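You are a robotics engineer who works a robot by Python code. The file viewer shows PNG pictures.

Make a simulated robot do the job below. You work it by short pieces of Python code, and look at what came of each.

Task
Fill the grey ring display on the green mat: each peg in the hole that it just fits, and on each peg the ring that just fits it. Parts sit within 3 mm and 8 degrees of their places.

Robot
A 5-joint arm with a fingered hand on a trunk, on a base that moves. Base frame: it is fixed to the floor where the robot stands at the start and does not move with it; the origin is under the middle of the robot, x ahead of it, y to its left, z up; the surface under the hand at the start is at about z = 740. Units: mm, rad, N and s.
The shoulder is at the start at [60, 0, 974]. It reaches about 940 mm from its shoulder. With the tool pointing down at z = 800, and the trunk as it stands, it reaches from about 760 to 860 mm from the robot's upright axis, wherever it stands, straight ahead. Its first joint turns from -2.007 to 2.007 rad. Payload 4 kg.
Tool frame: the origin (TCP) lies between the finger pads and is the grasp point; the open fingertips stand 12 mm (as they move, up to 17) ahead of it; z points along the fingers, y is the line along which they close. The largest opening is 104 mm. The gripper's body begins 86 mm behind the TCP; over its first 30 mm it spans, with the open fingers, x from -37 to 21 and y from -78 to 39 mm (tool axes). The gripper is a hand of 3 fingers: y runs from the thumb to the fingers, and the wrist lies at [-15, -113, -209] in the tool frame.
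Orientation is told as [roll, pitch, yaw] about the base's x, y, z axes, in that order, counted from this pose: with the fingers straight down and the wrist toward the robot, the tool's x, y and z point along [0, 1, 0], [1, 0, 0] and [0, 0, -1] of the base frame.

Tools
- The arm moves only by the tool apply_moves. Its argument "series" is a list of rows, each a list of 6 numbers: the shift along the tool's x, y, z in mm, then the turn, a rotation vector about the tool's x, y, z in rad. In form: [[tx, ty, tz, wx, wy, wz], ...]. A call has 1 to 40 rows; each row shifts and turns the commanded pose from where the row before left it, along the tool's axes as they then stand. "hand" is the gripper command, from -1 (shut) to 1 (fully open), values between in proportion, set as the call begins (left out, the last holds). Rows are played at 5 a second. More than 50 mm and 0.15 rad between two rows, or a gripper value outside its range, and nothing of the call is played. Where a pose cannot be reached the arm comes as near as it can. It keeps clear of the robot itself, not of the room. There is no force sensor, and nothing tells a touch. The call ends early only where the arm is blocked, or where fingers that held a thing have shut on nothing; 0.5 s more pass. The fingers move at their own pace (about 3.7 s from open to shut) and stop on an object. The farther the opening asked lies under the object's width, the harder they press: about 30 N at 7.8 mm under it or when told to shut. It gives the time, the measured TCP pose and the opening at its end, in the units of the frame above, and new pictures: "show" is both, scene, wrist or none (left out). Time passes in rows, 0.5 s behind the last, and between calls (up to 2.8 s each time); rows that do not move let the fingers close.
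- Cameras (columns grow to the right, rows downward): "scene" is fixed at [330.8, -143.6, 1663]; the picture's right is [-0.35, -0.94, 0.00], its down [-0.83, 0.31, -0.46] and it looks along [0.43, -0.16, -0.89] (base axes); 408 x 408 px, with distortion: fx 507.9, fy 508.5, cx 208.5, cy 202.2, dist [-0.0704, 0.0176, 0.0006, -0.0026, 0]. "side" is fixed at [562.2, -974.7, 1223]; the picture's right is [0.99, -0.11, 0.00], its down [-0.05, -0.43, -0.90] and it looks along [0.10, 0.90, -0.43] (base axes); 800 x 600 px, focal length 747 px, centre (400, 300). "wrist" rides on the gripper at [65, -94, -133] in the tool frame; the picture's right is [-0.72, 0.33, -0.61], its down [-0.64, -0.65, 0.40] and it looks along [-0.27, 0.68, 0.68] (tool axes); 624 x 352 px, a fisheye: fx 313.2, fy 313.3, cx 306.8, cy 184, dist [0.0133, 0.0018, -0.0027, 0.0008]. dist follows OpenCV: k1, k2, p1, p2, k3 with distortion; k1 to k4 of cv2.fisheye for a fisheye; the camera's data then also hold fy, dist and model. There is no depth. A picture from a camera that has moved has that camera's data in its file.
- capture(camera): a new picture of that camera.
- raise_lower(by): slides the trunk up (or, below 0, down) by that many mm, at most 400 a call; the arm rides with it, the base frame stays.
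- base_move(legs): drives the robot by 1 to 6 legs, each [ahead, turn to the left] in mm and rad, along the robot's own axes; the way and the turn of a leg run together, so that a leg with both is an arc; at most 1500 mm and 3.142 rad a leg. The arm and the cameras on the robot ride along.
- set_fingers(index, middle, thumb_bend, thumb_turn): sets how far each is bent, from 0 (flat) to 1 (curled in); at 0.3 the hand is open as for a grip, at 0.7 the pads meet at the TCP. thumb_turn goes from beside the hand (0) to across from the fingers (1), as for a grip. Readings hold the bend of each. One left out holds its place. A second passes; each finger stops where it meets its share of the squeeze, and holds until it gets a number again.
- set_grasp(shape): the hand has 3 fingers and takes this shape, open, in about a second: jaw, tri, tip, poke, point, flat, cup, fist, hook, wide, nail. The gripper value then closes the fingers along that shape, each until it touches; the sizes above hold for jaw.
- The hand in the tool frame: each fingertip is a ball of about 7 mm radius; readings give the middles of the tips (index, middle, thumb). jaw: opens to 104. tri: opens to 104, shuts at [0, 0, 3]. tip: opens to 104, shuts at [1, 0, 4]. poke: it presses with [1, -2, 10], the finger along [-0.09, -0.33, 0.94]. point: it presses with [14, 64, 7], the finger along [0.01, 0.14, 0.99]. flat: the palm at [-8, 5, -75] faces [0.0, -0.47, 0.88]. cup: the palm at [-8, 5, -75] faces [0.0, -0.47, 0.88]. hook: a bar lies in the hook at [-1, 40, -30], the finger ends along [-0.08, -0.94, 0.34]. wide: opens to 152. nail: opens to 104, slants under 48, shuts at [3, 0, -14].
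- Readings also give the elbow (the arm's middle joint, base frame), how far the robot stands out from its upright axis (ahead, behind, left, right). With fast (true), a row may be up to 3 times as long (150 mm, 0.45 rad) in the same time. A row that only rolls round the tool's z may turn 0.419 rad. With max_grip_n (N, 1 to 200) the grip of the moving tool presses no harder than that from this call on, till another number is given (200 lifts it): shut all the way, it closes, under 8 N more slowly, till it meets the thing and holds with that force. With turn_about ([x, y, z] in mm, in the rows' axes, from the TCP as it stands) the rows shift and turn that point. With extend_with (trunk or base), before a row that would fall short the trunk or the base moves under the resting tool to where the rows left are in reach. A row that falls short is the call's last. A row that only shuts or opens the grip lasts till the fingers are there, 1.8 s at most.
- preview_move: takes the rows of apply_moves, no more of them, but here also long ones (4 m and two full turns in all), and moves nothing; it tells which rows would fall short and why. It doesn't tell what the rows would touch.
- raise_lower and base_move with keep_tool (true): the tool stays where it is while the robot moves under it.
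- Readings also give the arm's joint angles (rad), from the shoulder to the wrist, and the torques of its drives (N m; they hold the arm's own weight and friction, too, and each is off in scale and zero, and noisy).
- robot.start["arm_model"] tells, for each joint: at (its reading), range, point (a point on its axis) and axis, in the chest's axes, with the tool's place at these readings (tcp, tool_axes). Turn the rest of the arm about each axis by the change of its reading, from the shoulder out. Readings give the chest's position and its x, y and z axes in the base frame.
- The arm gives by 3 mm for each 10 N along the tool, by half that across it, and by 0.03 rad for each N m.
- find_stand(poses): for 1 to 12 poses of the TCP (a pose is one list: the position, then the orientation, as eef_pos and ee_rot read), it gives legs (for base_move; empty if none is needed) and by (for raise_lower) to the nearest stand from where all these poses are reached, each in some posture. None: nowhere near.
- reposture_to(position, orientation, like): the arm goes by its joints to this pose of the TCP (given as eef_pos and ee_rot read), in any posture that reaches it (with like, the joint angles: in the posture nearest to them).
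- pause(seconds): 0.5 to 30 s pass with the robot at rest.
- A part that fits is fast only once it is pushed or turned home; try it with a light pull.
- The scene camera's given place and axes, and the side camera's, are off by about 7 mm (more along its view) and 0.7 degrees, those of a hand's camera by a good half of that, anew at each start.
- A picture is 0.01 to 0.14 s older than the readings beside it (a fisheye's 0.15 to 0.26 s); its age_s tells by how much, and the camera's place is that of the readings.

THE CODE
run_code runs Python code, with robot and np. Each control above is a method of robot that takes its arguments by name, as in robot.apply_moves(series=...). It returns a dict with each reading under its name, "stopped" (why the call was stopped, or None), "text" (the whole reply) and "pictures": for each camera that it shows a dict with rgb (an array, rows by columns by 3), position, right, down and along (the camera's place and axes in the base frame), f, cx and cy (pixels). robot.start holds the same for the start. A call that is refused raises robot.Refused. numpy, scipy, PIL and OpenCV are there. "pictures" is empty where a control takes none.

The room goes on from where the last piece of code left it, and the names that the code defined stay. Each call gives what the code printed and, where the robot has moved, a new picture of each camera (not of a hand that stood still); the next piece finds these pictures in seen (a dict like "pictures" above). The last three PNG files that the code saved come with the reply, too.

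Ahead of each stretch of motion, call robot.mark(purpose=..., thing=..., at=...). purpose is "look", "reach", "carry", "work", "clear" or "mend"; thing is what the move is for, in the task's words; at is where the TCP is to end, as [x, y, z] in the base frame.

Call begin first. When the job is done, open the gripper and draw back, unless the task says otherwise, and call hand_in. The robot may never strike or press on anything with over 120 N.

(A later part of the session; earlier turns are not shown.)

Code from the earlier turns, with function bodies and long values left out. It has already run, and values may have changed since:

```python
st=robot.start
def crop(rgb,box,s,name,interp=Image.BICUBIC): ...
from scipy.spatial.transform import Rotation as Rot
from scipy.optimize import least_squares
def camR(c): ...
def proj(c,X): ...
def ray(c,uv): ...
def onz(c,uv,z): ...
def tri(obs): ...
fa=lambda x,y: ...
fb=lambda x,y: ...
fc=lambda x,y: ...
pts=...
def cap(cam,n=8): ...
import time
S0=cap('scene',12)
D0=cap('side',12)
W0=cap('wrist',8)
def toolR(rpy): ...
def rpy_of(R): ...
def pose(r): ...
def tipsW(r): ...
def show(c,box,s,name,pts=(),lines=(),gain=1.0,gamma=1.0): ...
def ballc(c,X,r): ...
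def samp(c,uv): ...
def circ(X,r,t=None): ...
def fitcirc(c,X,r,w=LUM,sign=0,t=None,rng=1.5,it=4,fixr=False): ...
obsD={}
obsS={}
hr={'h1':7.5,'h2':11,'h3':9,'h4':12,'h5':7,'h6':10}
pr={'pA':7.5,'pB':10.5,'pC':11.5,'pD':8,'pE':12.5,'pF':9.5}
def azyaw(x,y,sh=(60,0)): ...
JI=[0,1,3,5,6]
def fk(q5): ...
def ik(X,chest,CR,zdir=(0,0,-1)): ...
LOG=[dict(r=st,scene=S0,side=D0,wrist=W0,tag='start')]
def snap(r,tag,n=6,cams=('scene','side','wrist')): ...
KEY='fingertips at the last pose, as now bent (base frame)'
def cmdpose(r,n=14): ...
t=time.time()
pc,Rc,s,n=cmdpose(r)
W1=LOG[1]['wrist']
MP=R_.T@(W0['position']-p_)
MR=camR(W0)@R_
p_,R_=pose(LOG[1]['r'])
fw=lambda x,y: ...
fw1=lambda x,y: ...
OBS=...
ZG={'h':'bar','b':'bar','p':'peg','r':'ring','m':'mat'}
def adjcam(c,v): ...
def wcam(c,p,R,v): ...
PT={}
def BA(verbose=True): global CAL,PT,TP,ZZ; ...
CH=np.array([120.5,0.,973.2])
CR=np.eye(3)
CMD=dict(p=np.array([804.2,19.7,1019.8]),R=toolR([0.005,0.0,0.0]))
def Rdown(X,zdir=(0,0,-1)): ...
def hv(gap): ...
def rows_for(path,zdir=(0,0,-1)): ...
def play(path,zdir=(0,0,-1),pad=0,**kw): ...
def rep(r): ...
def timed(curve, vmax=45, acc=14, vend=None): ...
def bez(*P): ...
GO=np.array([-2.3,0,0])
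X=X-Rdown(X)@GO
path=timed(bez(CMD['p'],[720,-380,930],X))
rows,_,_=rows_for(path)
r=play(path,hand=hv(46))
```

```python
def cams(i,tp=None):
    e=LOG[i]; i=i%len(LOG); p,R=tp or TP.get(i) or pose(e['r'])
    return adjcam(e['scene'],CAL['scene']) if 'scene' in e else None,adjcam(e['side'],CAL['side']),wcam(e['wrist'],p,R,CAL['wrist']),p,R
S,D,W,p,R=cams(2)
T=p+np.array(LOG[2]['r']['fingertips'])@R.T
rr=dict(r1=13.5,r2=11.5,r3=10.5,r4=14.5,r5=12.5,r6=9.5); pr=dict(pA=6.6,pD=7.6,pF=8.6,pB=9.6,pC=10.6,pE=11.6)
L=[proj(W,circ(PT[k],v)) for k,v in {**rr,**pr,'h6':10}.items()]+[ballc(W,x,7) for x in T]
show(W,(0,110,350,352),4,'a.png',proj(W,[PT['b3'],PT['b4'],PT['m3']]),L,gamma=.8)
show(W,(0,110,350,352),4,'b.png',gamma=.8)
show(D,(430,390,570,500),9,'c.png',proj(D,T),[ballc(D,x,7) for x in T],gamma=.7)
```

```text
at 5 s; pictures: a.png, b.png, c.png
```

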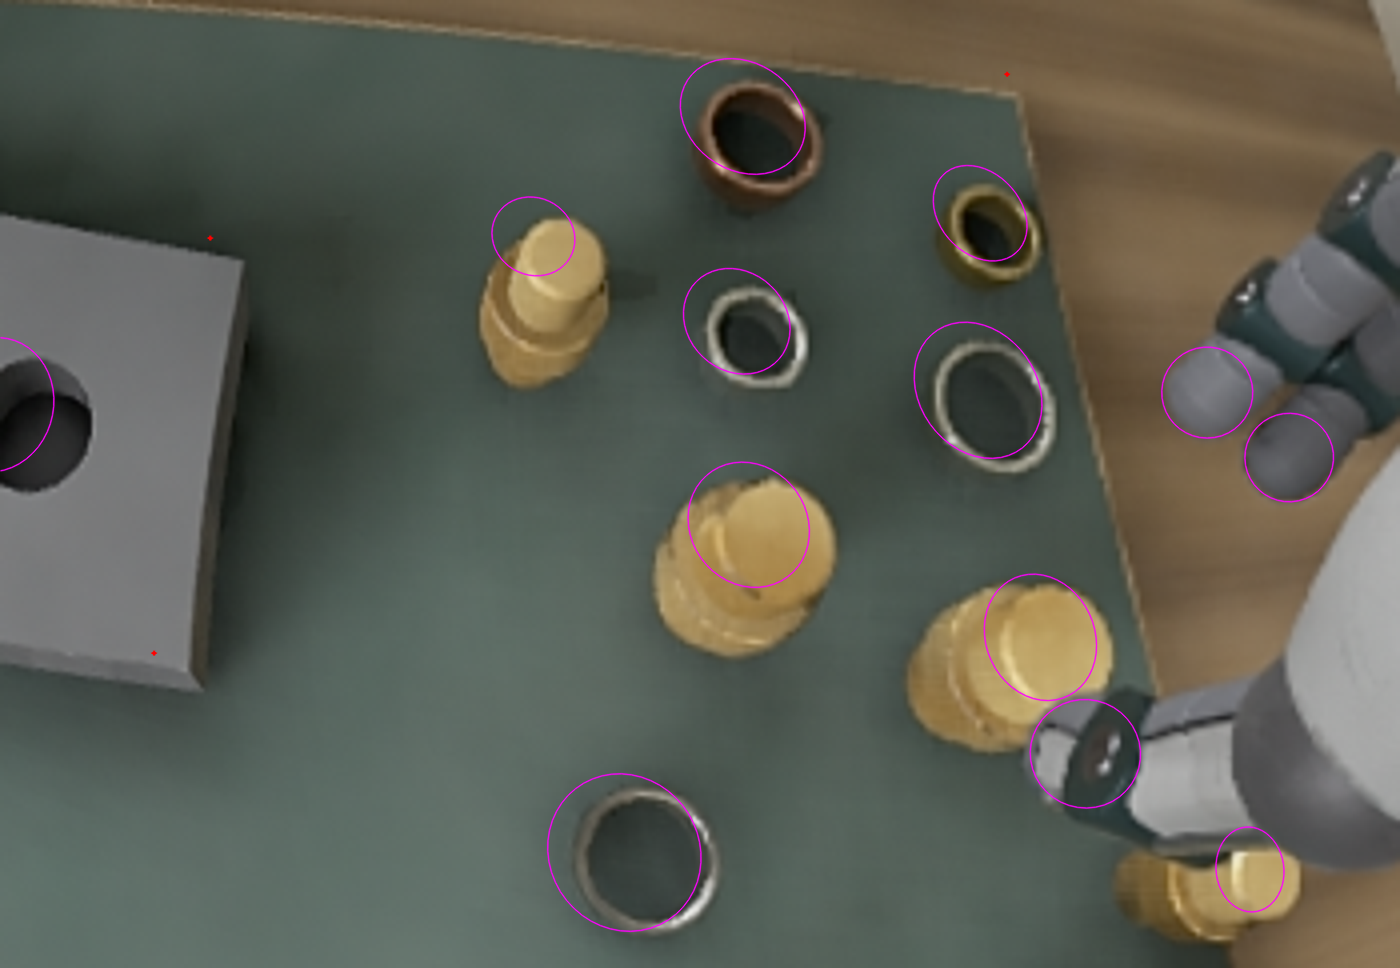

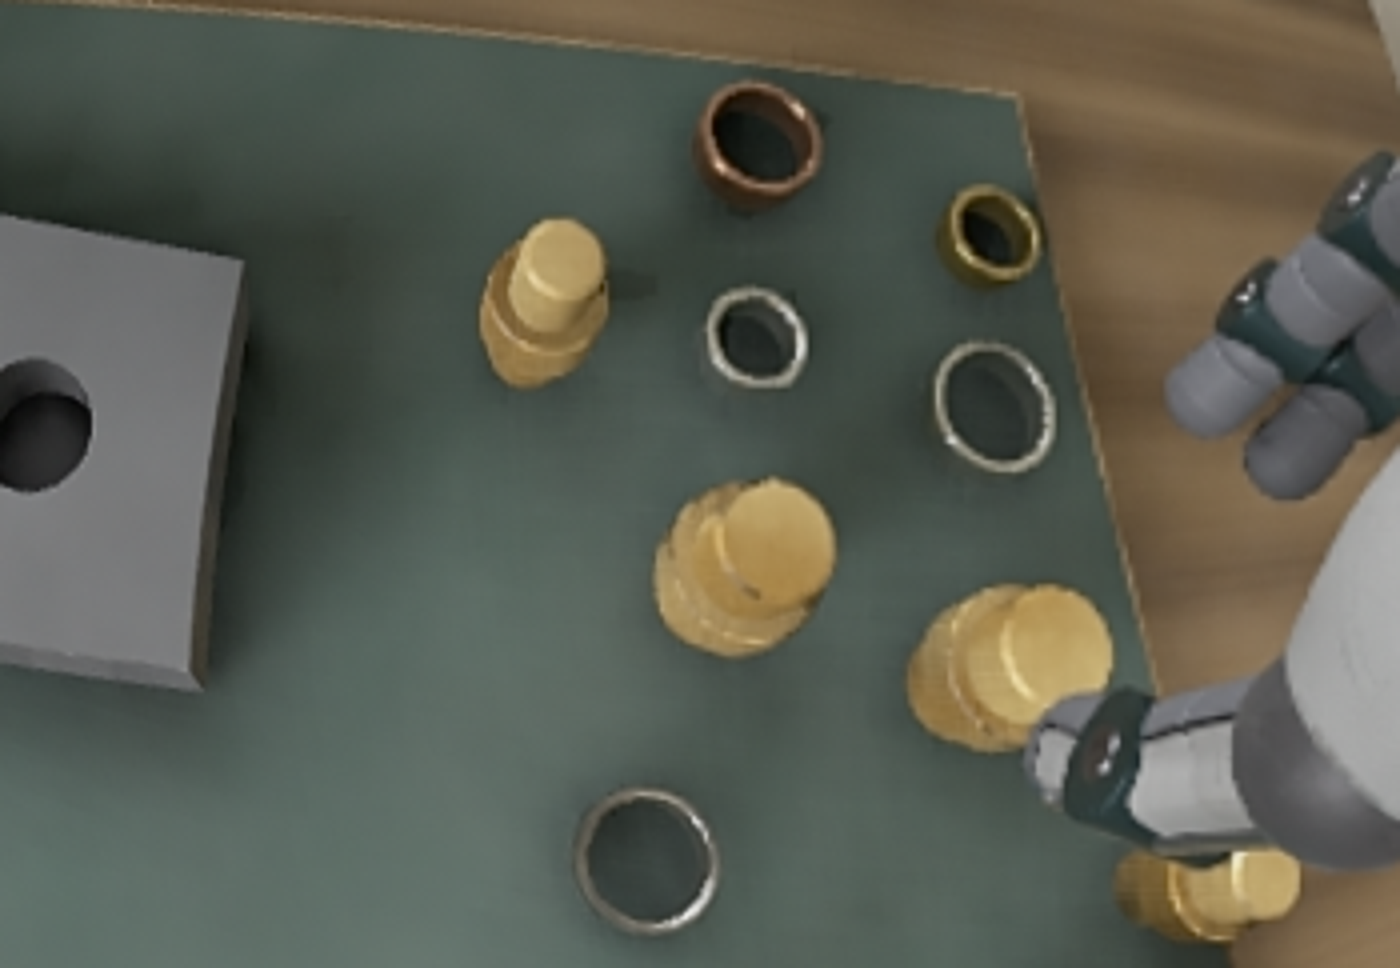

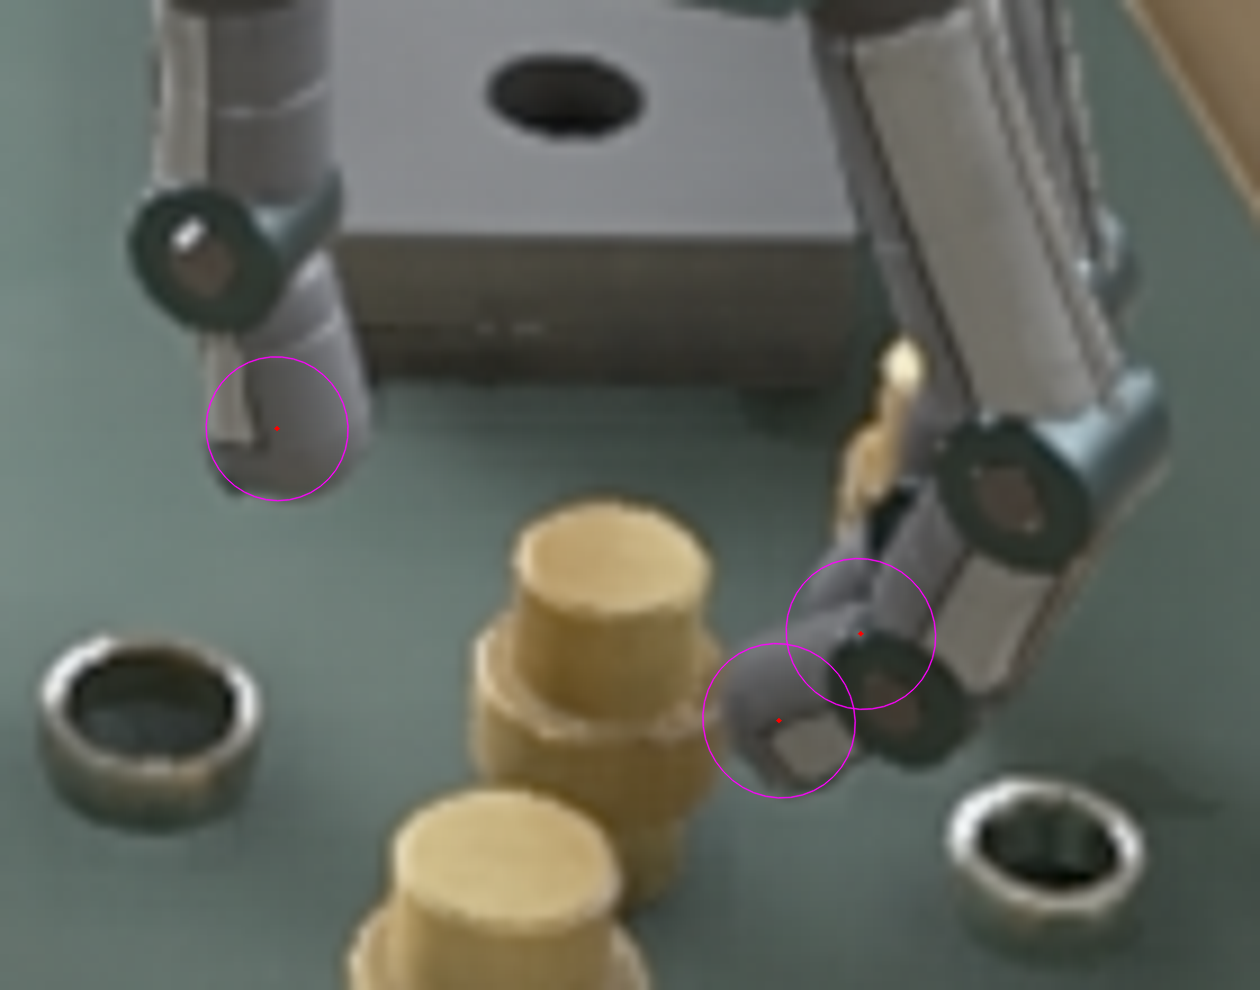

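```python
f2=lambda x,y:np.array([x/4,110+y/4]); f3=lambda x,y:np.array([430+x/9,390+y/9])
man=dict(pA=f2(564,259),pB=f2(777,543),pC=f2(1058,649),r1=f2(762,138),r2=f2(994,233),r3=f2(757,337),r4=f2(995,406),r5=f2(650,861),h6=f2(30,424),b3=f2(244,261),b4=f2(190,673),m3=f2(1020,95))
for k,v in man.items(): OBS.append(('wrist',2,k,v,.4 if k!='h6' else .8))
OBS+=[('wrist',2,'T0',f2(1209,394),.4),('wrist',2,'T1',f2(1287,457),.4),('side',2,'T2',f3(292,423),.6),('side',2,'T1',f3(795,718),.6)]
BA()
S,D,W,p,R=cams(2); print(p,rpy_of(R))
T=p+np.array(LOG[2]['r']['fingertips'])@R.T
L=[proj(W,circ(PT[k],v)) for k,v in {**rr,**pr,'h6':10}.items()]+[ballc(W,x,7) for x in T]
show(W,(0,110,350,352),4,'a.png',proj(W,[PT['b3'],PT['b4'],PT['m3']]),L,gamma=.8)
show(D,(430,390,570,500),7,'c.png',proj(D,T),[ballc(D,x,7) for x in T],gamma=.7)
```

```text
scene [  6.9  -5.1 -19.4] [ 0.     -0.0012 -0.0155]
side [-3.9  3.4 -0.7] [-0.0067 -0.0039  0.0046]
wrist [ 1.5 -0.9 -4.3] [-0.0074 -0.0063 -0.003 ]
{'bar': np.float64(774.0), 'mat': np.float64(751.1), 'peg': np.float64(791.3), 'ring': np.float64(761.3)} sd z 0.65 sd h3 [0.63 0.68]
b1 [746.3  -9.  774. ]; b2 [807.9 -17.  774. ]; b3 [ 769.8 -323.6  774. ]; b4 [ 706.7 -315.7  774. ]; h1 [773.2 -42.5 774. ]; h2 [767.2 -91.6 774. ]; h3 [ 760.9 -141.3  774. ]; h4 [ 754.5 -190.7  774. ]; h5 [ 748.5 -240.   774. ]; h6 [ 742.2 -289.6  774. ]; m1 [591.1  13.9 751.1]; m2 [826.9  19.4 751.1]; m3 [ 837.5 -497.6  751.1]; m4 [ 602.6 -501.   751.1]; pA [ 764.8 -374.8  791.3]; pB [ 719.4 -405.1  791.3]; pC [ 697.8 -451.6  791.3]; pD [ 651.  -482.5  791.3]; pE [ 621.5 -442.7  791.3]; pF [ 631.6 -377.8  791.3]; r1 [ 809.7 -423.5  761.3]; r2 [ 792.3 -476.   761.3]; r3 [ 765.6 -418.1  761.3]; r4 [ 752.  -467.9  761.3]; r5 [ 674.6 -384.7  761.3]; r6 [ 618.5 -480.3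  761.3]; sg1 [ 868.   151.9 1005. ]; sg2 [720.  151.5 745. ]; tin [528.2 -34.5 765.8]; 
rms 0.3828302019521531
('scene', 0, 'm3') [ 0.27 -1.26]
('wrist', 0, 'T1') [-1.33  0.91]
('side', 2, 'T1') [ 1.01 -1.22]
[ 703.00552234 -449.55682086  832.07486872] [-1.69066666e-04  2.55636840e-03 -7.30710044e-01]
at 5 s; pictures: a.png, c.png
```

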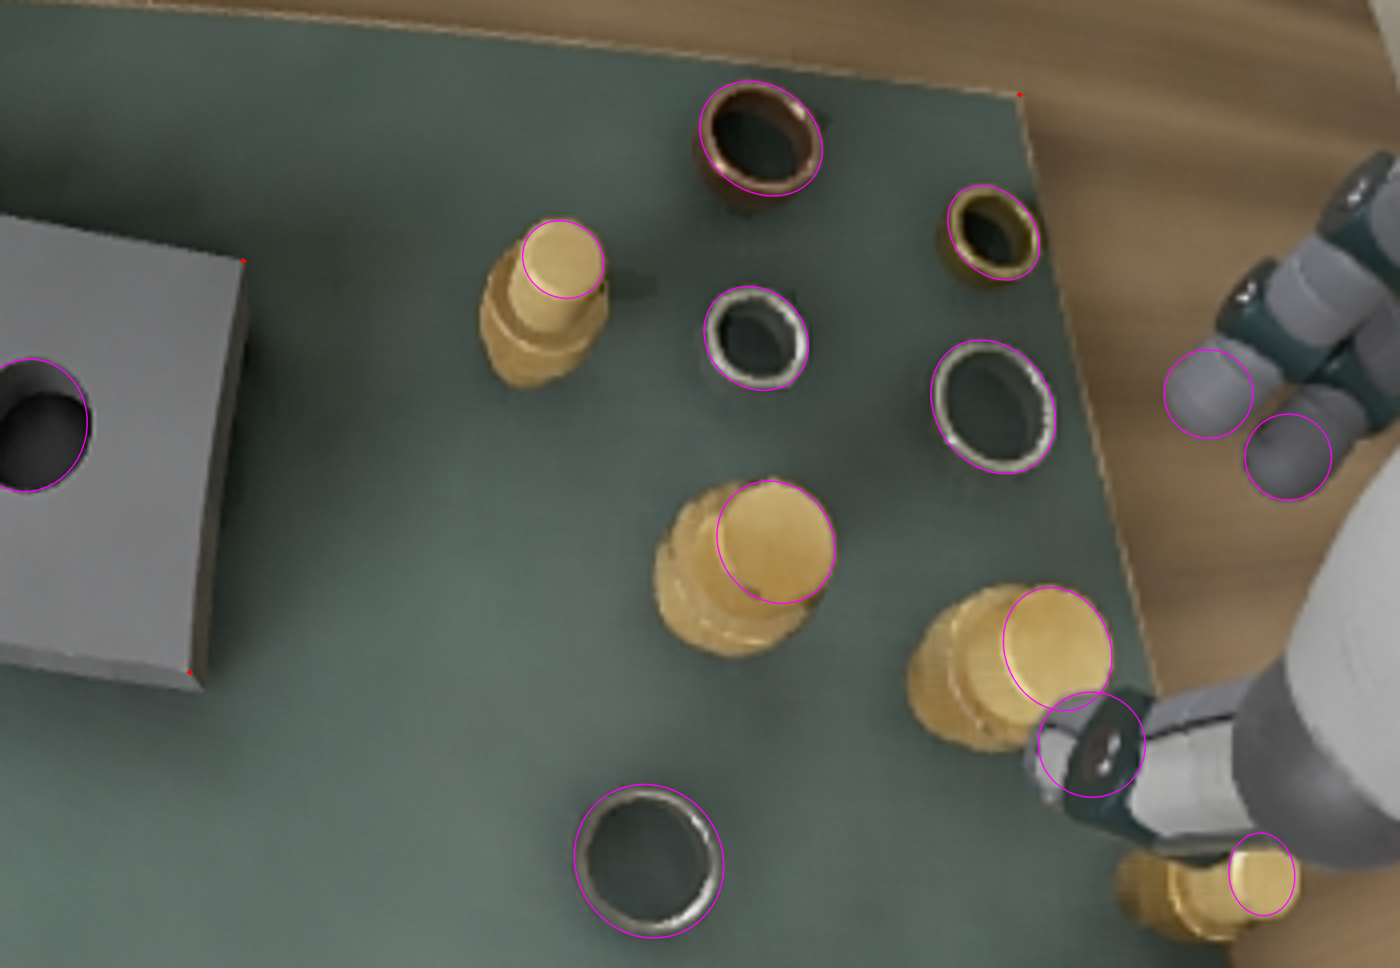

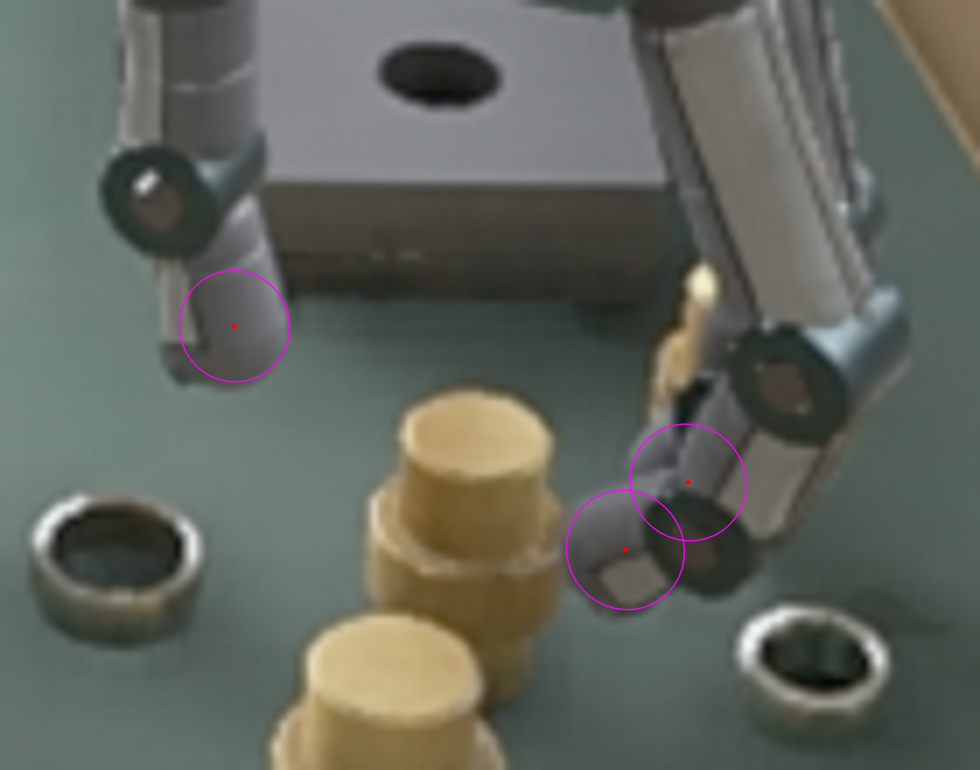

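```python
ANG=np.linspace(0,2*np.pi,360,endpoint=False); ND=np.c_[np.cos(ANG),np.sin(ANG)]
TT=np.linspace(0,2*np.pi,48,endpoint=False)
def circ3(X,a,r,t=TT):
    a=np.array(a,float); a=a/np.linalg.norm(a); u=np.cross([0,1,0],a); u/=np.linalg.norm(u); v=np.cross(a,u)
    return X+r*(np.outer(np.cos(t),u)+np.outer(np.sin(t),v))
def parts2d(c,X,a,prof):
    a=np.array(a,float); a=a/np.linalg.norm(a)
    return [proj(c,np.r_[circ3(X+a*z0,a,r),circ3(X+a*z1,a,r)]) for r,z0,z1 in prof]
def sdist(parts,q):
    qn=q@ND.T
    return np.min([(qn-(p@ND.T).max(0)).max(1) for p in parts],0)
from scipy.spatial import ConvexHull
def outline(parts,step=.8):
    Q=[];N=[]
    for i,p in enumerate(parts):
        h=p[ConvexHull(p).vertices]; h=np.r_[h,h[:1]]; s=np.r_[0,np.cumsum(np.linalg.norm(np.diff(h,axis=0),axis=1))]
        ss=np.arange(0,s[-1],step); g=lambda u:np.c_[np.interp(u%s[-1],s,h[:,0]),np.interp(u%s[-1],s,h[:,1])]
        q=g(ss); tg=g(ss+.5)-g(ss-.5); n=np.c_[tg[:,1],-tg[:,0]]; n/=np.linalg.norm(n,axis=1)[:,None]
        oth=[x for j,x in enumerate(parts) if j!=i]
        k=sdist(oth,q)>.7 if oth else np.ones(len(q),bool)
        Q.append(q[k]); N.append(n[k])
    return np.concatenate(Q),np.concatenate(N)
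def yel(I): return (I[...,0]-I[...,2])/(I.sum(-1)/3+20)
def pegedges(c,parts,rng=3,mask=None):
    q,n=outline(parts); s=np.arange(-rng-2,rng+2.01,.1); I=samp(c,q[:,None]+n[:,None]*s[None,:,None]); Y=I[...,0]-I[...,2]
    g=-np.gradient(Y,axis=1); j=g[:,20:-20].argmax(1)+20; E=[]
    for i in range(len(q)):
        a,b=I[i,j[i]-16],I[i,j[i]+16]
        if yel(a)<.3 or yel(I[i,j[i]+20])>.22 or j[i] in(20,len(s)-21): continue
        d=a-b; v=(I[i,j[i]-16:j[i]+17]-b)@d/(d@d); k=np.argmax(v<.5)
        e=q[i]+n[i]*(s[j[i]-16+k]-.1*(.5-v[k])/(v[k-1]-v[k]+1e-9))
        if mask is None or mask(e): E.append(e)
    return np.array(E).reshape(-1,2)
PG=dict(h1=13.,h2=26.,H=40.,dc=3.5)
def pprof(r,G=PG,rf=None): return [(rf or r,0,G['h1']),(r+G['dc'],G['h1'],G['h2']),(r,G['h2'],G['H'])]
Dc=adjcam(D0,CAL['side']); PE=[];PW=[]
for k in pr:
    v=np.r_[PT[k][:2],751.2,pr[k],pr[k],pr[k]+3.5,13,26,40]
    mk=lambda v:[(v[3],0,v[6]),(v[5],v[6],v[7]),(v[4],v[7],v[8])]
    cs=[Dc]+([W] if k in('pA','pB','pC') else [])
    for it in range(3):
        Es=[pegedges(c,parts2d(c,v[:3],[0,0,1],mk(v)),2,mask=(lambda e:not(k=='pC' and e[0]>254 and e[1]>282)) if c is W else None) for c in cs]
        o=least_squares(lambda v:np.concatenate([sdist(parts2d(c,v[:3],[0,0,1],mk(v)),E) for c,E in zip(cs,Es)]+[[(v[2]-751.2)*1]]),v,loss='soft_l1',f_scale=.2,diff_step=1e-5); v=o.x
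    print(k,v[:3].round(1),'dia foot/top/collar',(2*v[3:6]).round(2),v[6:].round(1),np.std(o.fun).round(2)); PE+=list(Es[0]); PW+=list(Es[1]) if len(Es)>1 else []
show(Dc,(370,415,560,565),7,'a.png',PE); show(W,(100,150,300,310),6,'b.png',PW)
```

```text
pA [ 764.8 -374.8  752.8] dia foot/top/collar [13.15 13.68 20.64] [13.8 24.9 38.5] 0.33
pD [ 651.3 -480.7  751.2] dia foot/top/collar [16.22 15.1  23.15] [13.1 24.4 38.3] 0.17
pF [ 631.6 -374.7  751.2] dia foot/top/collar [18.   17.67 25.83] [13.6 23.9 38.1] 0.18
pB [ 719.3 -405.   752.3] dia foot/top/collar [18.78 19.34 26.21] [14.  25.7 39.2] 0.41
pC [ 697.6 -451.6  753.3] dia foot/top/collar [21.67 21.68 28.79] [13.5 24.6 37.8] 0.29
pE [ 621.7 -440.3  751.2] dia foot/top/collar [23.26 23.85 31.15] [14.  25.1 38.5] 0.23
at 5 s; pictures: a.png, b.png
```

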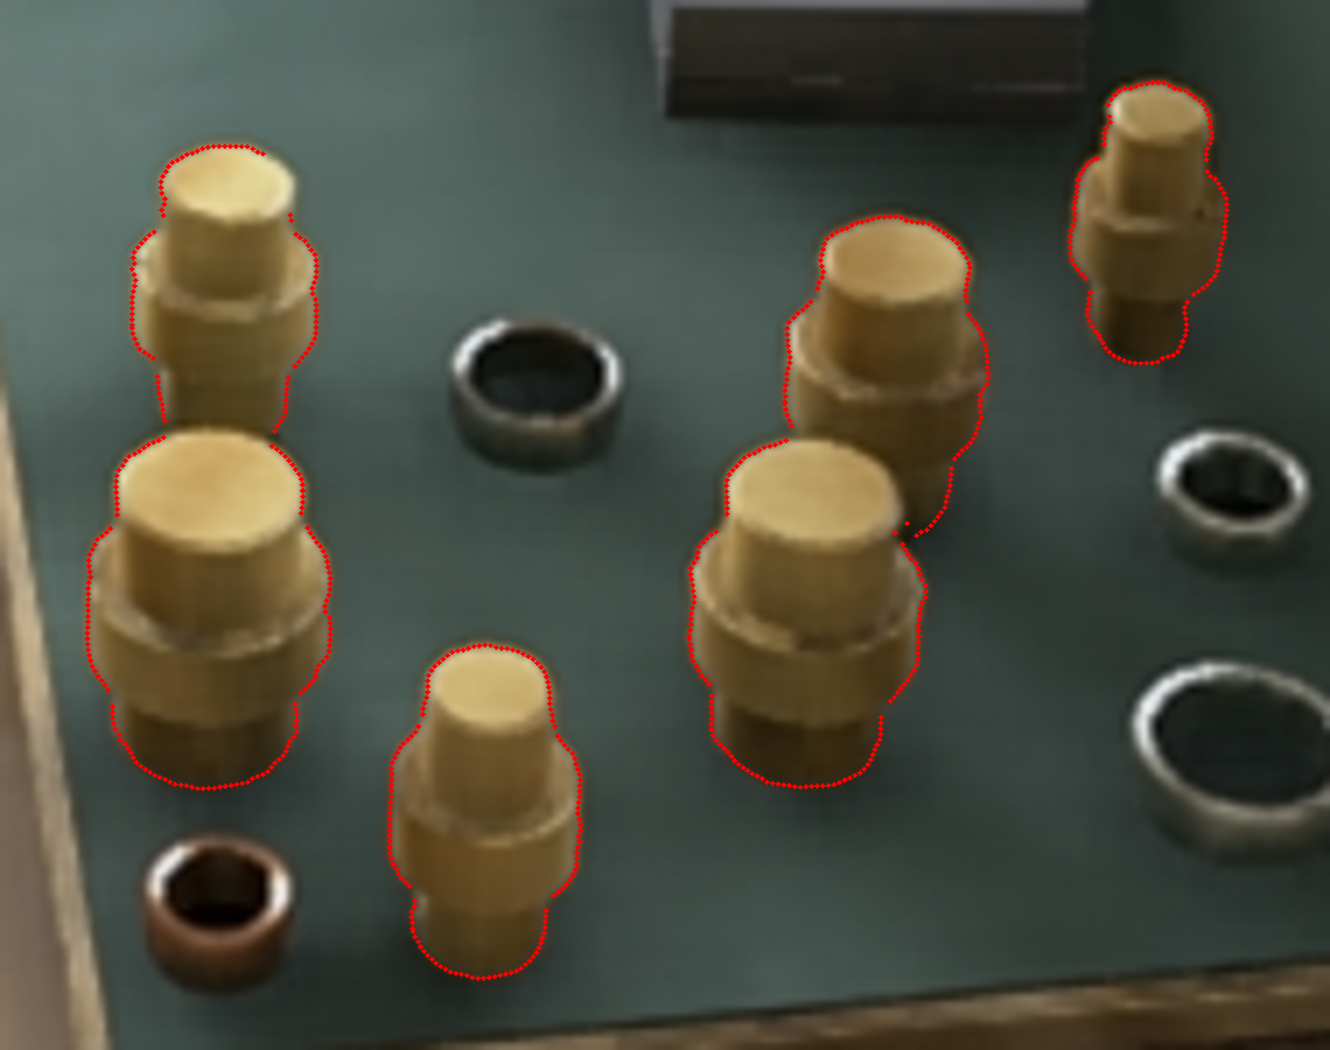

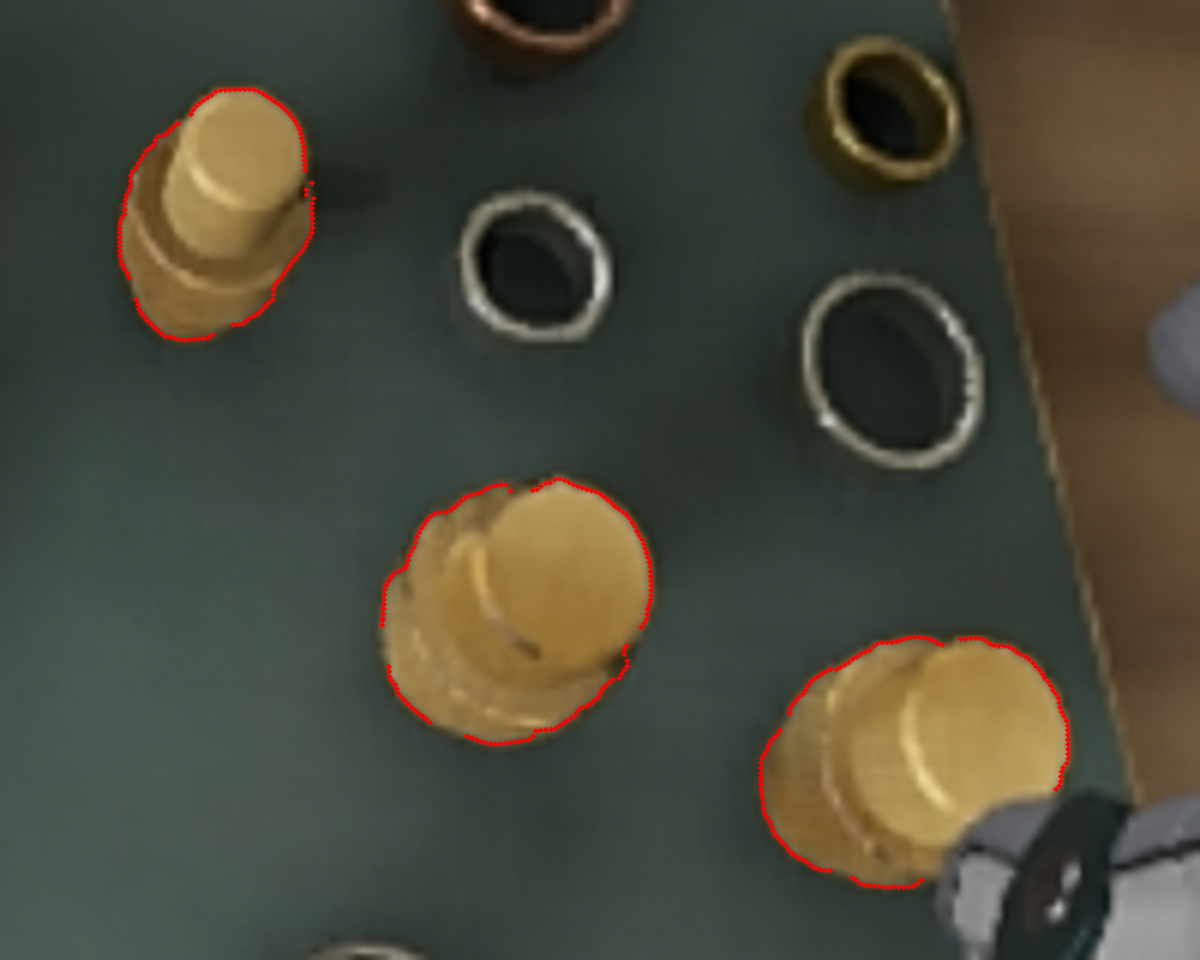

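```python
pr=dict(pA=6.75,pD=7.75,pF=8.75,pB=9.75,pC=10.75,pE=11.75); PG.update(h1=13.7,h2=24.8,H=38.5,dc=3.6)
OFF=np.array([.8,-.8,.1])
X=np.r_[PT['pC'][:2],776]; X=X-Rdown(X)@GO-OFF
path=timed(bez(CMD['p'],np.r_[X[:2],815],np.r_[X[:2],800],X),vmax=20,acc=9,vend=5)
r=play(path)
e=snap(r,'atC')
def overlay(i,extra=lambda c:[],wb=(100,130,360,330),s=5,ds=9):
    S,D,W,p,R=cams(i); T=p+np.array(LOG[i]['r']['fingertips'])@R.T
    def L(c):
        out=[proj(c,circ(PT[k],v)) for k,v in {**rr,**hr}.items() if k not in GONE]+[ballc(c,x,7) for x in T]
        out+=[proj(c,circ(PT[k],v)) for k,v in pr.items() if k not in GONE]
        return out+extra(c)
    show(W,wb,s,'a.png',lines=L(W),gamma=.8)
    u=proj(D,p)[0].astype(int); show(D,(u[0]-55,u[1]-35,u[0]+55,u[1]+55),ds,'b.png',lines=L(D),gamma=.8)
hr=dict(h1=8.25,h2=11.25,h3=9.25,h4=12.25,h5=7.25,h6=10.25); GONE=set()
overlay(3,wb=(0,70,350,330),s=4)
```

```text
t 6.2 stopped None cmd [ 698.5 -449.1  775.9] [ 0.     0.    -0.736] 
 meas [698.7, -450.4, 775.6] [-0.004, 0.001, -0.732] fk [ 700.8 -448.3  776.5] [-0.002  0.    -0.731] chest [121.2, 0.0, 972.8] 
 gap 45.6 [[6.2, 30.1, 3.9], [-11.0, 30.3, 3.2], [0.2, -31.0, 2.9]] 
 q [0.733, 0.817, 1.429, 0.25, -0.003] tq [-0.17, -16.81, 0.88, -5.28, 0.05, -1.17, 0.1]
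at 6 s; pictures: scene, wrist, side, a.png, b.png
```

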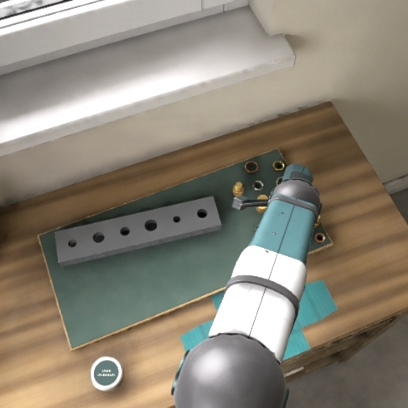

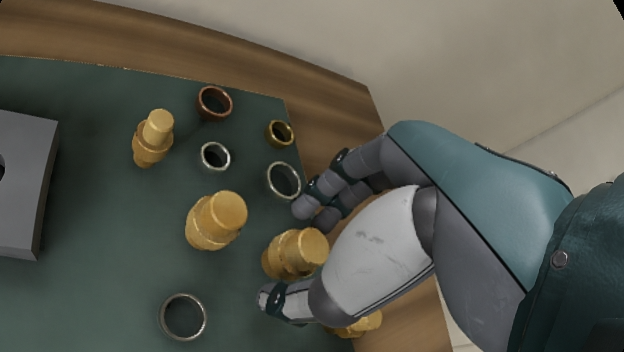

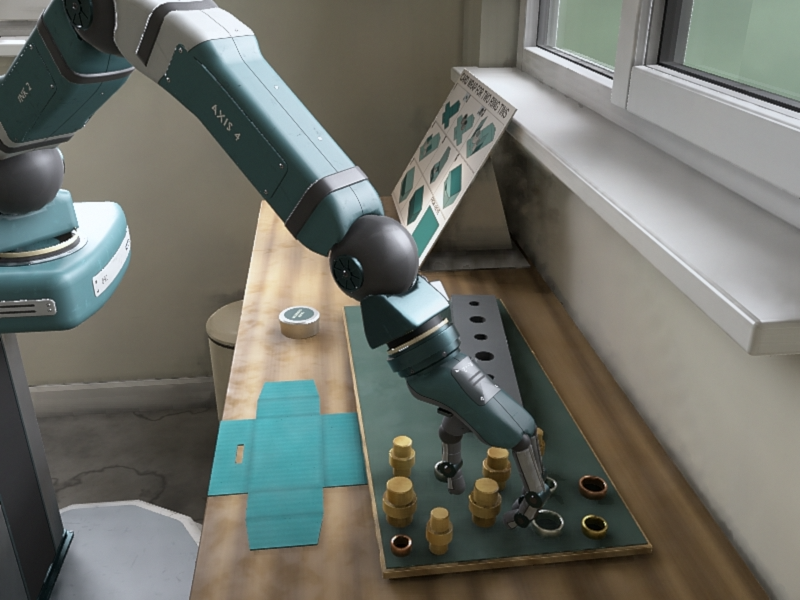

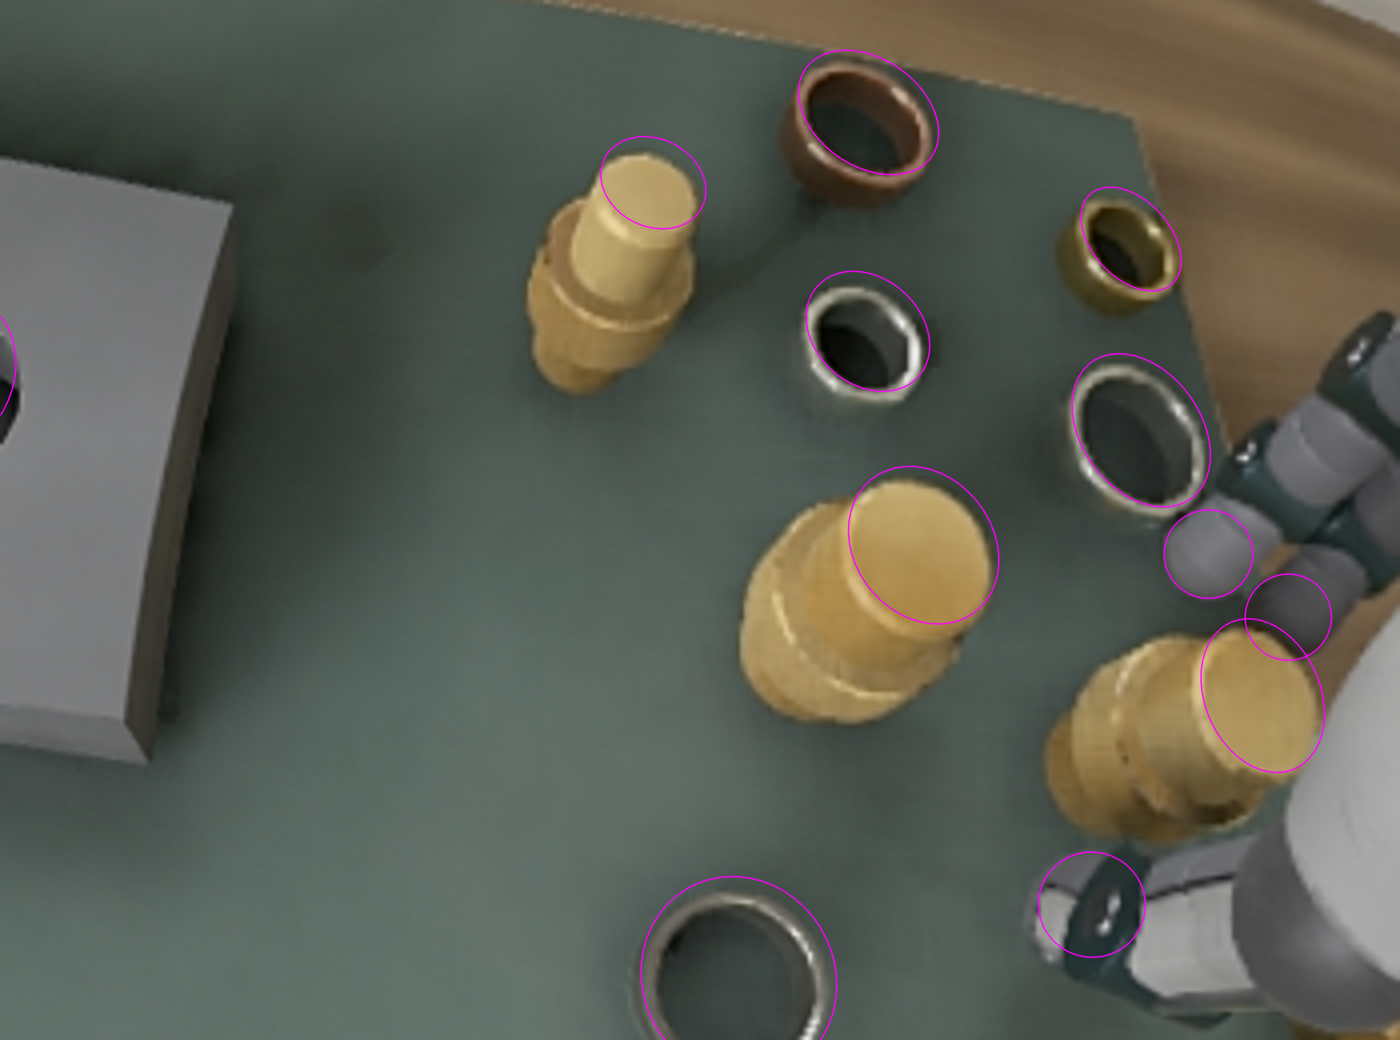

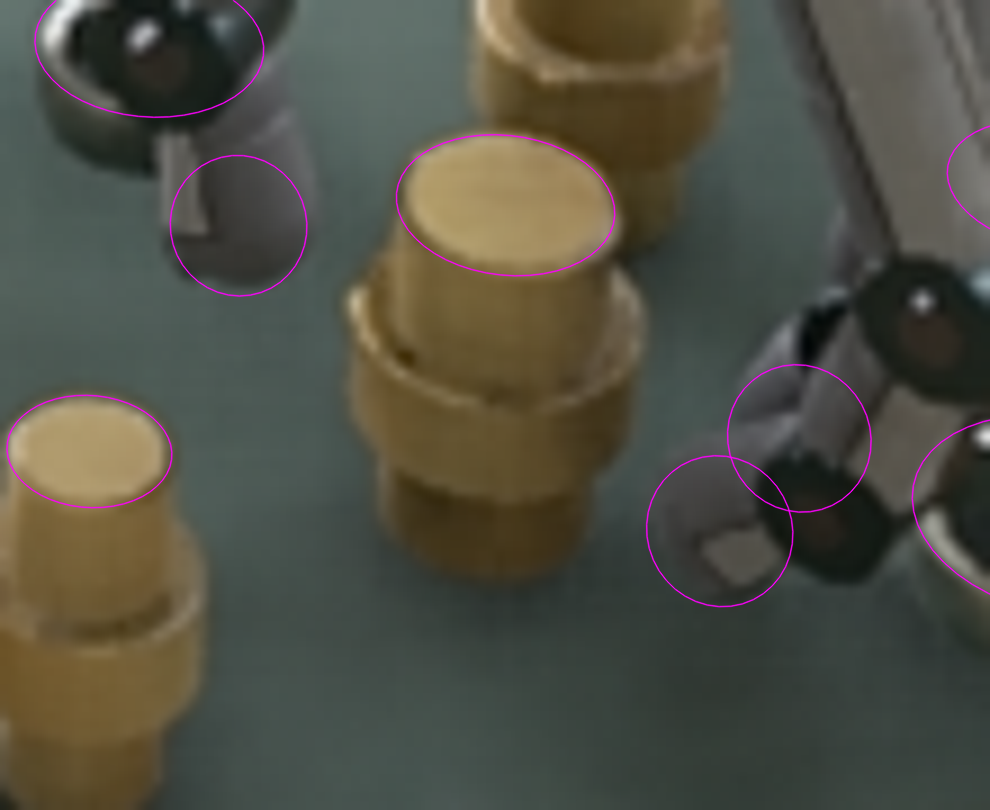

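```python
f4=lambda x,y:np.array([x/4,70+y/4])
man=dict(pA=f4(645,200),pB=f4(919,561),pC=f4(1256,704),r1=f4(864,123),r2=f4(1128,248),r3=f4(865,345),r4=f4(1137,441),r5=f4(738,999),b3=f4(233,205),b4=f4(124,722),m3=f4(1137,116))
for k,v in man.items(): OBS.append(('wrist',3,k,v,.5))
def fkpose(r):
    pf,Rf=fk([r['joint angles'][j] for j in JI]); u,_,vt=np.linalg.svd(Rf); return CH+pf,u@vt
def BA(verbose=True,sfk=(.35,.0012)):
    global CAL,PT,ZZ,TP,FKO
    names=sorted({o[2] for o in OBS if o[2][0]!='T'}); idx=sorted({o[1] for o in OBS if o[0]=='wrist' or o[2][0]=='T'})
    gz=sorted({ZG[n[0]] for n in names if n[0] in ZG}); z0=dict(bar=774,peg=791,ring=761,mat=751,top=800)
    x0=list(np.r_[CAL['scene'],CAL['side'],CAL['wrist']])+[0]*(6*len(idx))+[z0[g] for g in gz]; off={}
    for n in names:
        X=PT.get(n)
        if X is None: X=tri([(LOG[o[1]][o[0]],o[3]) for o in OBS if o[2]==n])[0]
        off[n]=len(x0); x0+=list(X[:2]) if n[0] in ZG else list(X)
    x0+=[0]*6
    base={i:pose(LOG[i]['r']) for i in idx}; fks={i:fkpose(LOG[i]['r']) for i in idx if i>0}
    lite=lambda c:{k:c[k] for k in c if k not in('rgb','f32','spl')}
    S_,D_,W_=lite(S0),lite(D0),lite(W0)
    groups={}
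    for j,o in enumerate(OBS): groups.setdefault((o[0],o[1] if o[0]=='wrist' else 0),[]).append(j)
    def unpack(x):
        tp={i:(base[i][0]+x[18+6*j:21+6*j],Rot.from_rotvec(x[21+6*j:24+6*j]).as_matrix()@base[i][1]) for j,i in enumerate(idx)}
        zz={g:x[18+6*len(idx)+j] for j,g in enumerate(gz)}
        pt={n:(np.r_[x[off[n]:off[n]+2],zz[ZG[n[0]]]] if n[0] in ZG else x[off[n]:off[n]+3].copy()) for n in names}
        return tp,zz,pt
    UV=np.array([o[3] for o in OBS]); SG=np.array([o[4] for o in OBS])
    def f(x,raw=False):
        tp,zz,pt=unpack(x); E=np.zeros((len(OBS),2))
        for (cn,i),js in groups.items():
            c=adjcam(S_,x[:6]) if cn=='scene' else adjcam(D_,x[6:12]) if cn=='side' else wcam(W_,*tp[i],x[12:18])
            X=[tp[OBS[j][1]][0]+tp[OBS[j][1]][1]@np.array(LOG[OBS[j][1]]['r']['fingertips'][int(OBS[j][2][1])]) if OBS[j][2][0]=='T' else pt[OBS[j][2]] for j in js]
            E[js]=proj(c,X)-UV[js]
        if raw: return E
        pri=np.r_[x[:3]/[7,7,15],x[3:6]/.009,x[6:9]/[7,15,8],x[9:12]/.009,x[12:15]/4,x[15:18]/.006,x[18:18+6*len(idx)]/np.tile([.8,.8,.8,.003,.003,.003],len(idx))]
        fr=[np.r_[(tp[i][0]-fks[i][0]-x[-6:-3])/sfk[0],(Rot.from_matrix(tp[i][1]@fks[i][1].T).as_rotvec()-x[-3:])/sfk[1]] for i in fks]
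        return np.r_[(E/SG[:,None]).ravel(),pri,np.ravel(fr)]
    o=least_squares(f,x0,loss='soft_l1',f_scale=2,x_scale='jac',ftol=1e-5); x=o.x
    TP,ZZ,PT=unpack(x); CAL=dict(scene=x[:6],side=x[6:12],wrist=x[12:18]); FKO=x[-6:]
    if verbose:
        for k in CAL: print(k,CAL[k][:3].round(1),CAL[k][3:].round(4))
        print({k:round(float(v),1) for k,v in ZZ.items()},'FKO',FKO.round(4))
        for n in names: print(n,PT[n][:2].round(1),end='; ')
        E=f(x,True); print('\nrms',np.sqrt((E**2).mean()))
        for ob,e in zip(OBS,E):
            if np.abs(e).max()>2*ob[4]: print(ob[:3],e.round(2))
        for i in fks: print(i,TP[i][0].round(1),rpy_of(TP[i][1]).round(4),'-meas',(TP[i][0]-base[i][0]).round(1),'-fk',(TP[i][0]-fks[i][0]).round(1),Rot.from_matrix(TP[i][1]@fks[i][1].T).as_rotvec().round(4))
BA(sfk=(1.,.003))
p,R=TP[3]; print('collar mid in tool',R.T@(np.r_[PT['pC'][:2],ZZ['peg']-19.5]-p))
overlay(3,wb=(0,70,350,330),s=4)
```

```text
scene [  5.6  -4.8 -21.1] [-0.0015 -0.0009 -0.0159]
side [-4.3  3.3 -0.6] [-0.0063 -0.0039  0.0042]
wrist [ 1.3 -0.8 -4.4] [-0.0074 -0.0053 -0.0039]
{'bar': 773.5, 'mat': 750.6, 'peg': 790.7, 'ring': 760.7} FKO [-3.6620e-01 -1.8213e+00  5.3290e-01  3.0000e-04 -2.1000e-03 -1.9000e-03]
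b1 [746.   -8.9]; b2 [807.6 -17. ]; b3 [ 769.5 -323.4]; b4 [ 706.5 -315.4]; h1 [772.9 -42.5]; h2 [766.9 -91.5]; h3 [ 760.6 -141.2]; h4 [ 754.2 -190.6]; h5 [ 748.1 -239.8]; h6 [ 741.9 -289.3]; m1 [590.8  13.9]; m2 [826.6  19.4]; m3 [ 837.2 -497.4]; m4 [ 602.2 -500.7]; pA [ 764.6 -374.5]; pB [ 719.  -404.9]; pC [ 697.6 -451.2]; pD [ 650.7 -482.2]; pE [ 621.1 -442.3]; pF [ 631.3 -377.5]; r1 [ 809.5 -423.3]; r2 [ 792.1 -475.9]; r3 [ 765.2 -418. ]; r4 [ 751.7 -467.5]; r5 [ 673.9 -384.4]; r6 [ 618.1 -480. ]; sg1 [867.9 151.9]; sg2 [719.6 151.7]; tin [527.9 -34.6]; 
rms 0.3802071410350596
('scene', 0, 'm3') [ 0.27 -1.27]
('wrist', 0, 'T1') [-1.32  0.89]
('wrist', 3, 'r5') [-0.03 -1.24]
1 [ 803.8   18.6 1020. ] [ 0.0041 -0.0041  0.0013] -meas [ 0.3 -0.3 -0.1] -fk [ 0.1 -2.2  0.9] [-0.0001 -0.0042 -0.0022]
2 [ 702.6 -449.3  831.5] [ 2.000e-04  1.800e-03 -7.307e-01] -meas [-0.3  0.6 -0.7] -fk [-0.1 -1.2  0.5] [ 0.0009 -0.0013 -0.0013]
3 [ 699.7 -450.4  776.7] [-1.200e-03 -4.000e-04 -7.327e-01] -meas [ 1.  -0.   1.1] -fk [-1.  -2.1  0.1] [ 0.0002 -0.0009 -0.0021]
collar mid in tool [-2.05540876 -1.09244231  5.41557053]
at 6 s; pictures: a.png, b.png
```

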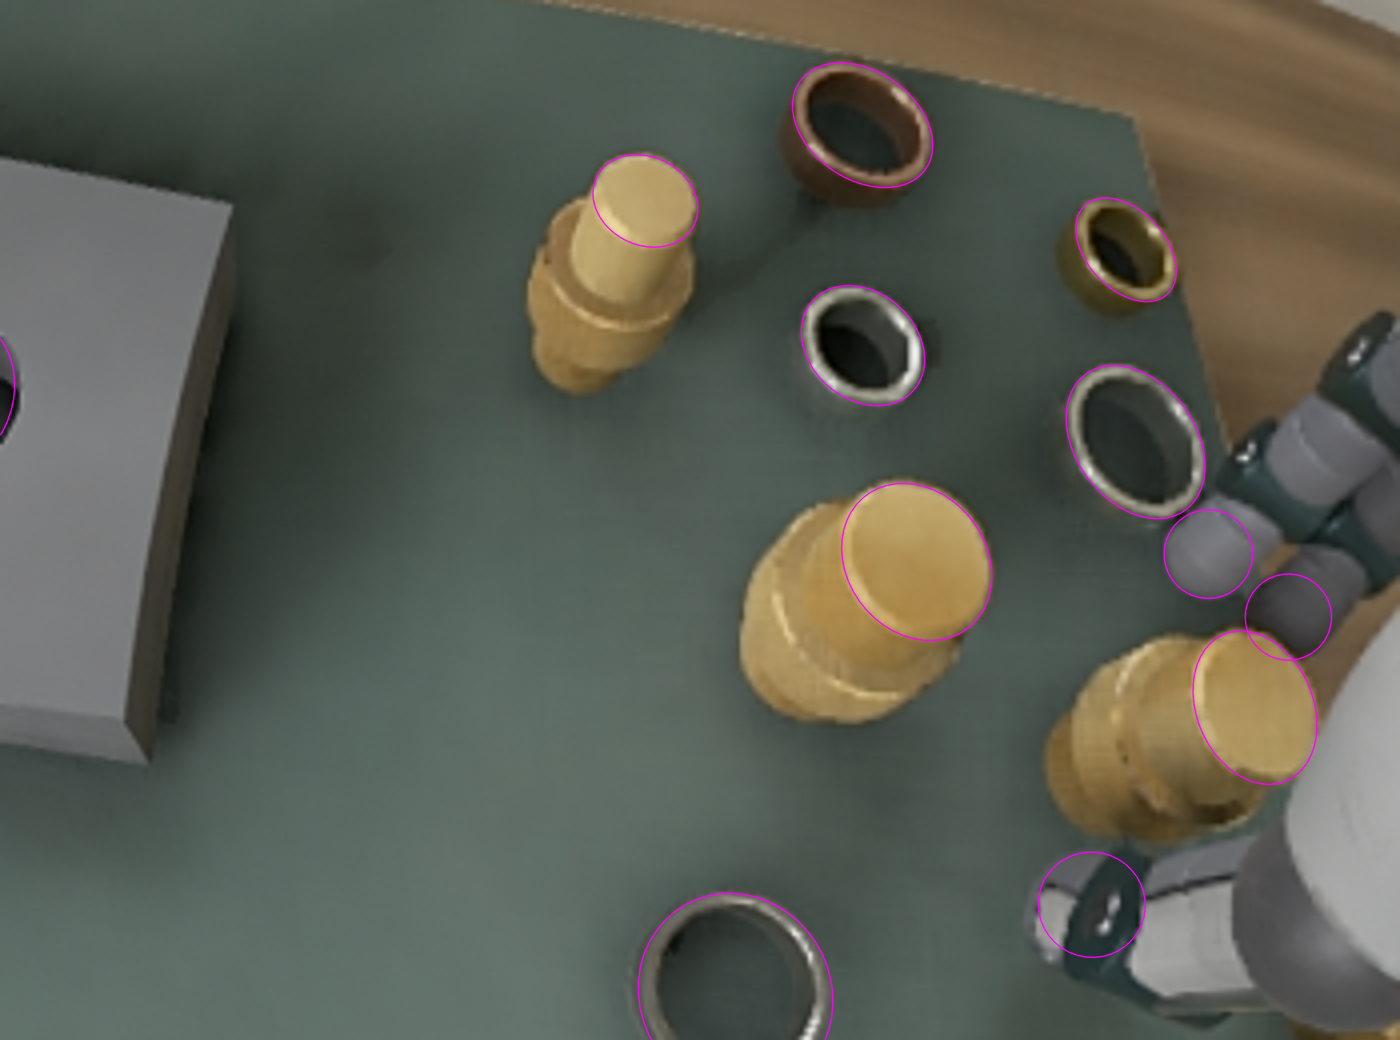

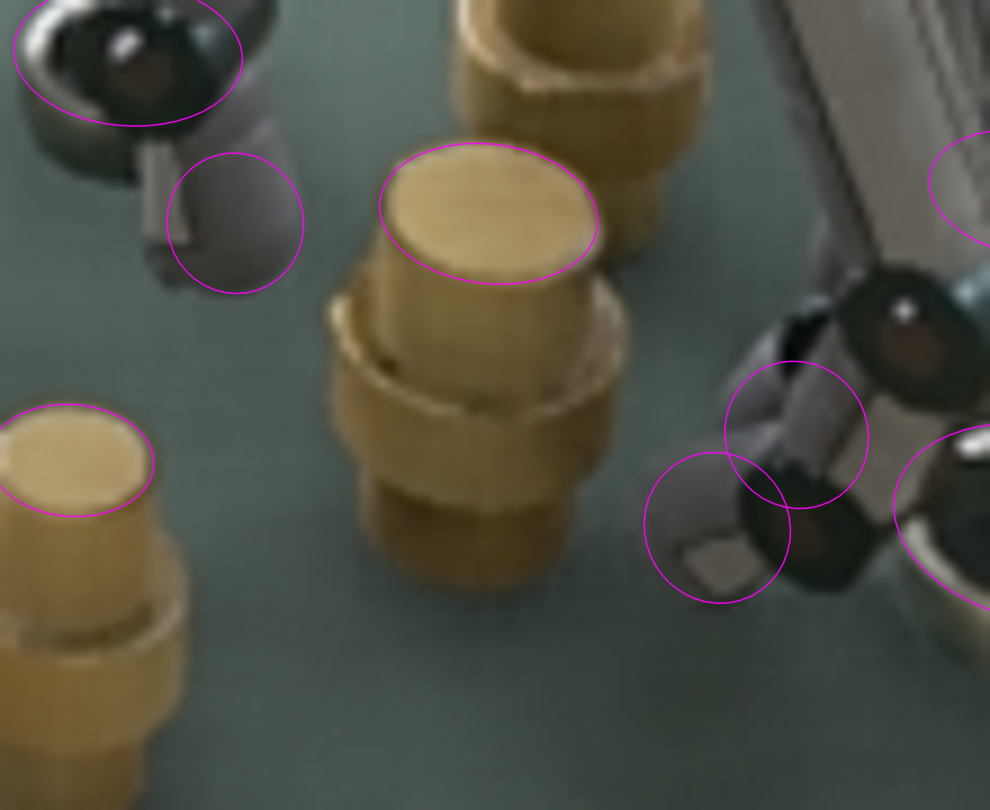

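```python
r=play([CMD['p']+CMD['R']@np.array([0,-1.5,0.5])],pad=5,hand=-1,max_grip_n=7)
e=snap(r,'gripC')
overlay(4,wb=(200,160,380,330),s=6)
```

```text
t 7.9 stopped None cmd [ 697.4 -448.1  775.4] [ 0.     0.    -0.736] 
 meas [699.1, -447.0, 776.3] [-0.002, -0.001, -0.731] fk [ 698.9 -446.6  775.9] [-0.002  0.002 -0.731] chest [121.2, -0.1, 972.8] 
 gap 20.2 [[5.6, 16.5, 3.3], [-10.2, 18.7, 5.0], [0.8, -19.0, 2.6]] 
 q [0.733, 0.812, 1.44, 0.246, -0.003] tq [-0.05, -15.88, 0.93, -5.61, 0.04, -1.01, 0.11]
at 8 s; pictures: scene, wrist, side, a.png, b.png
```

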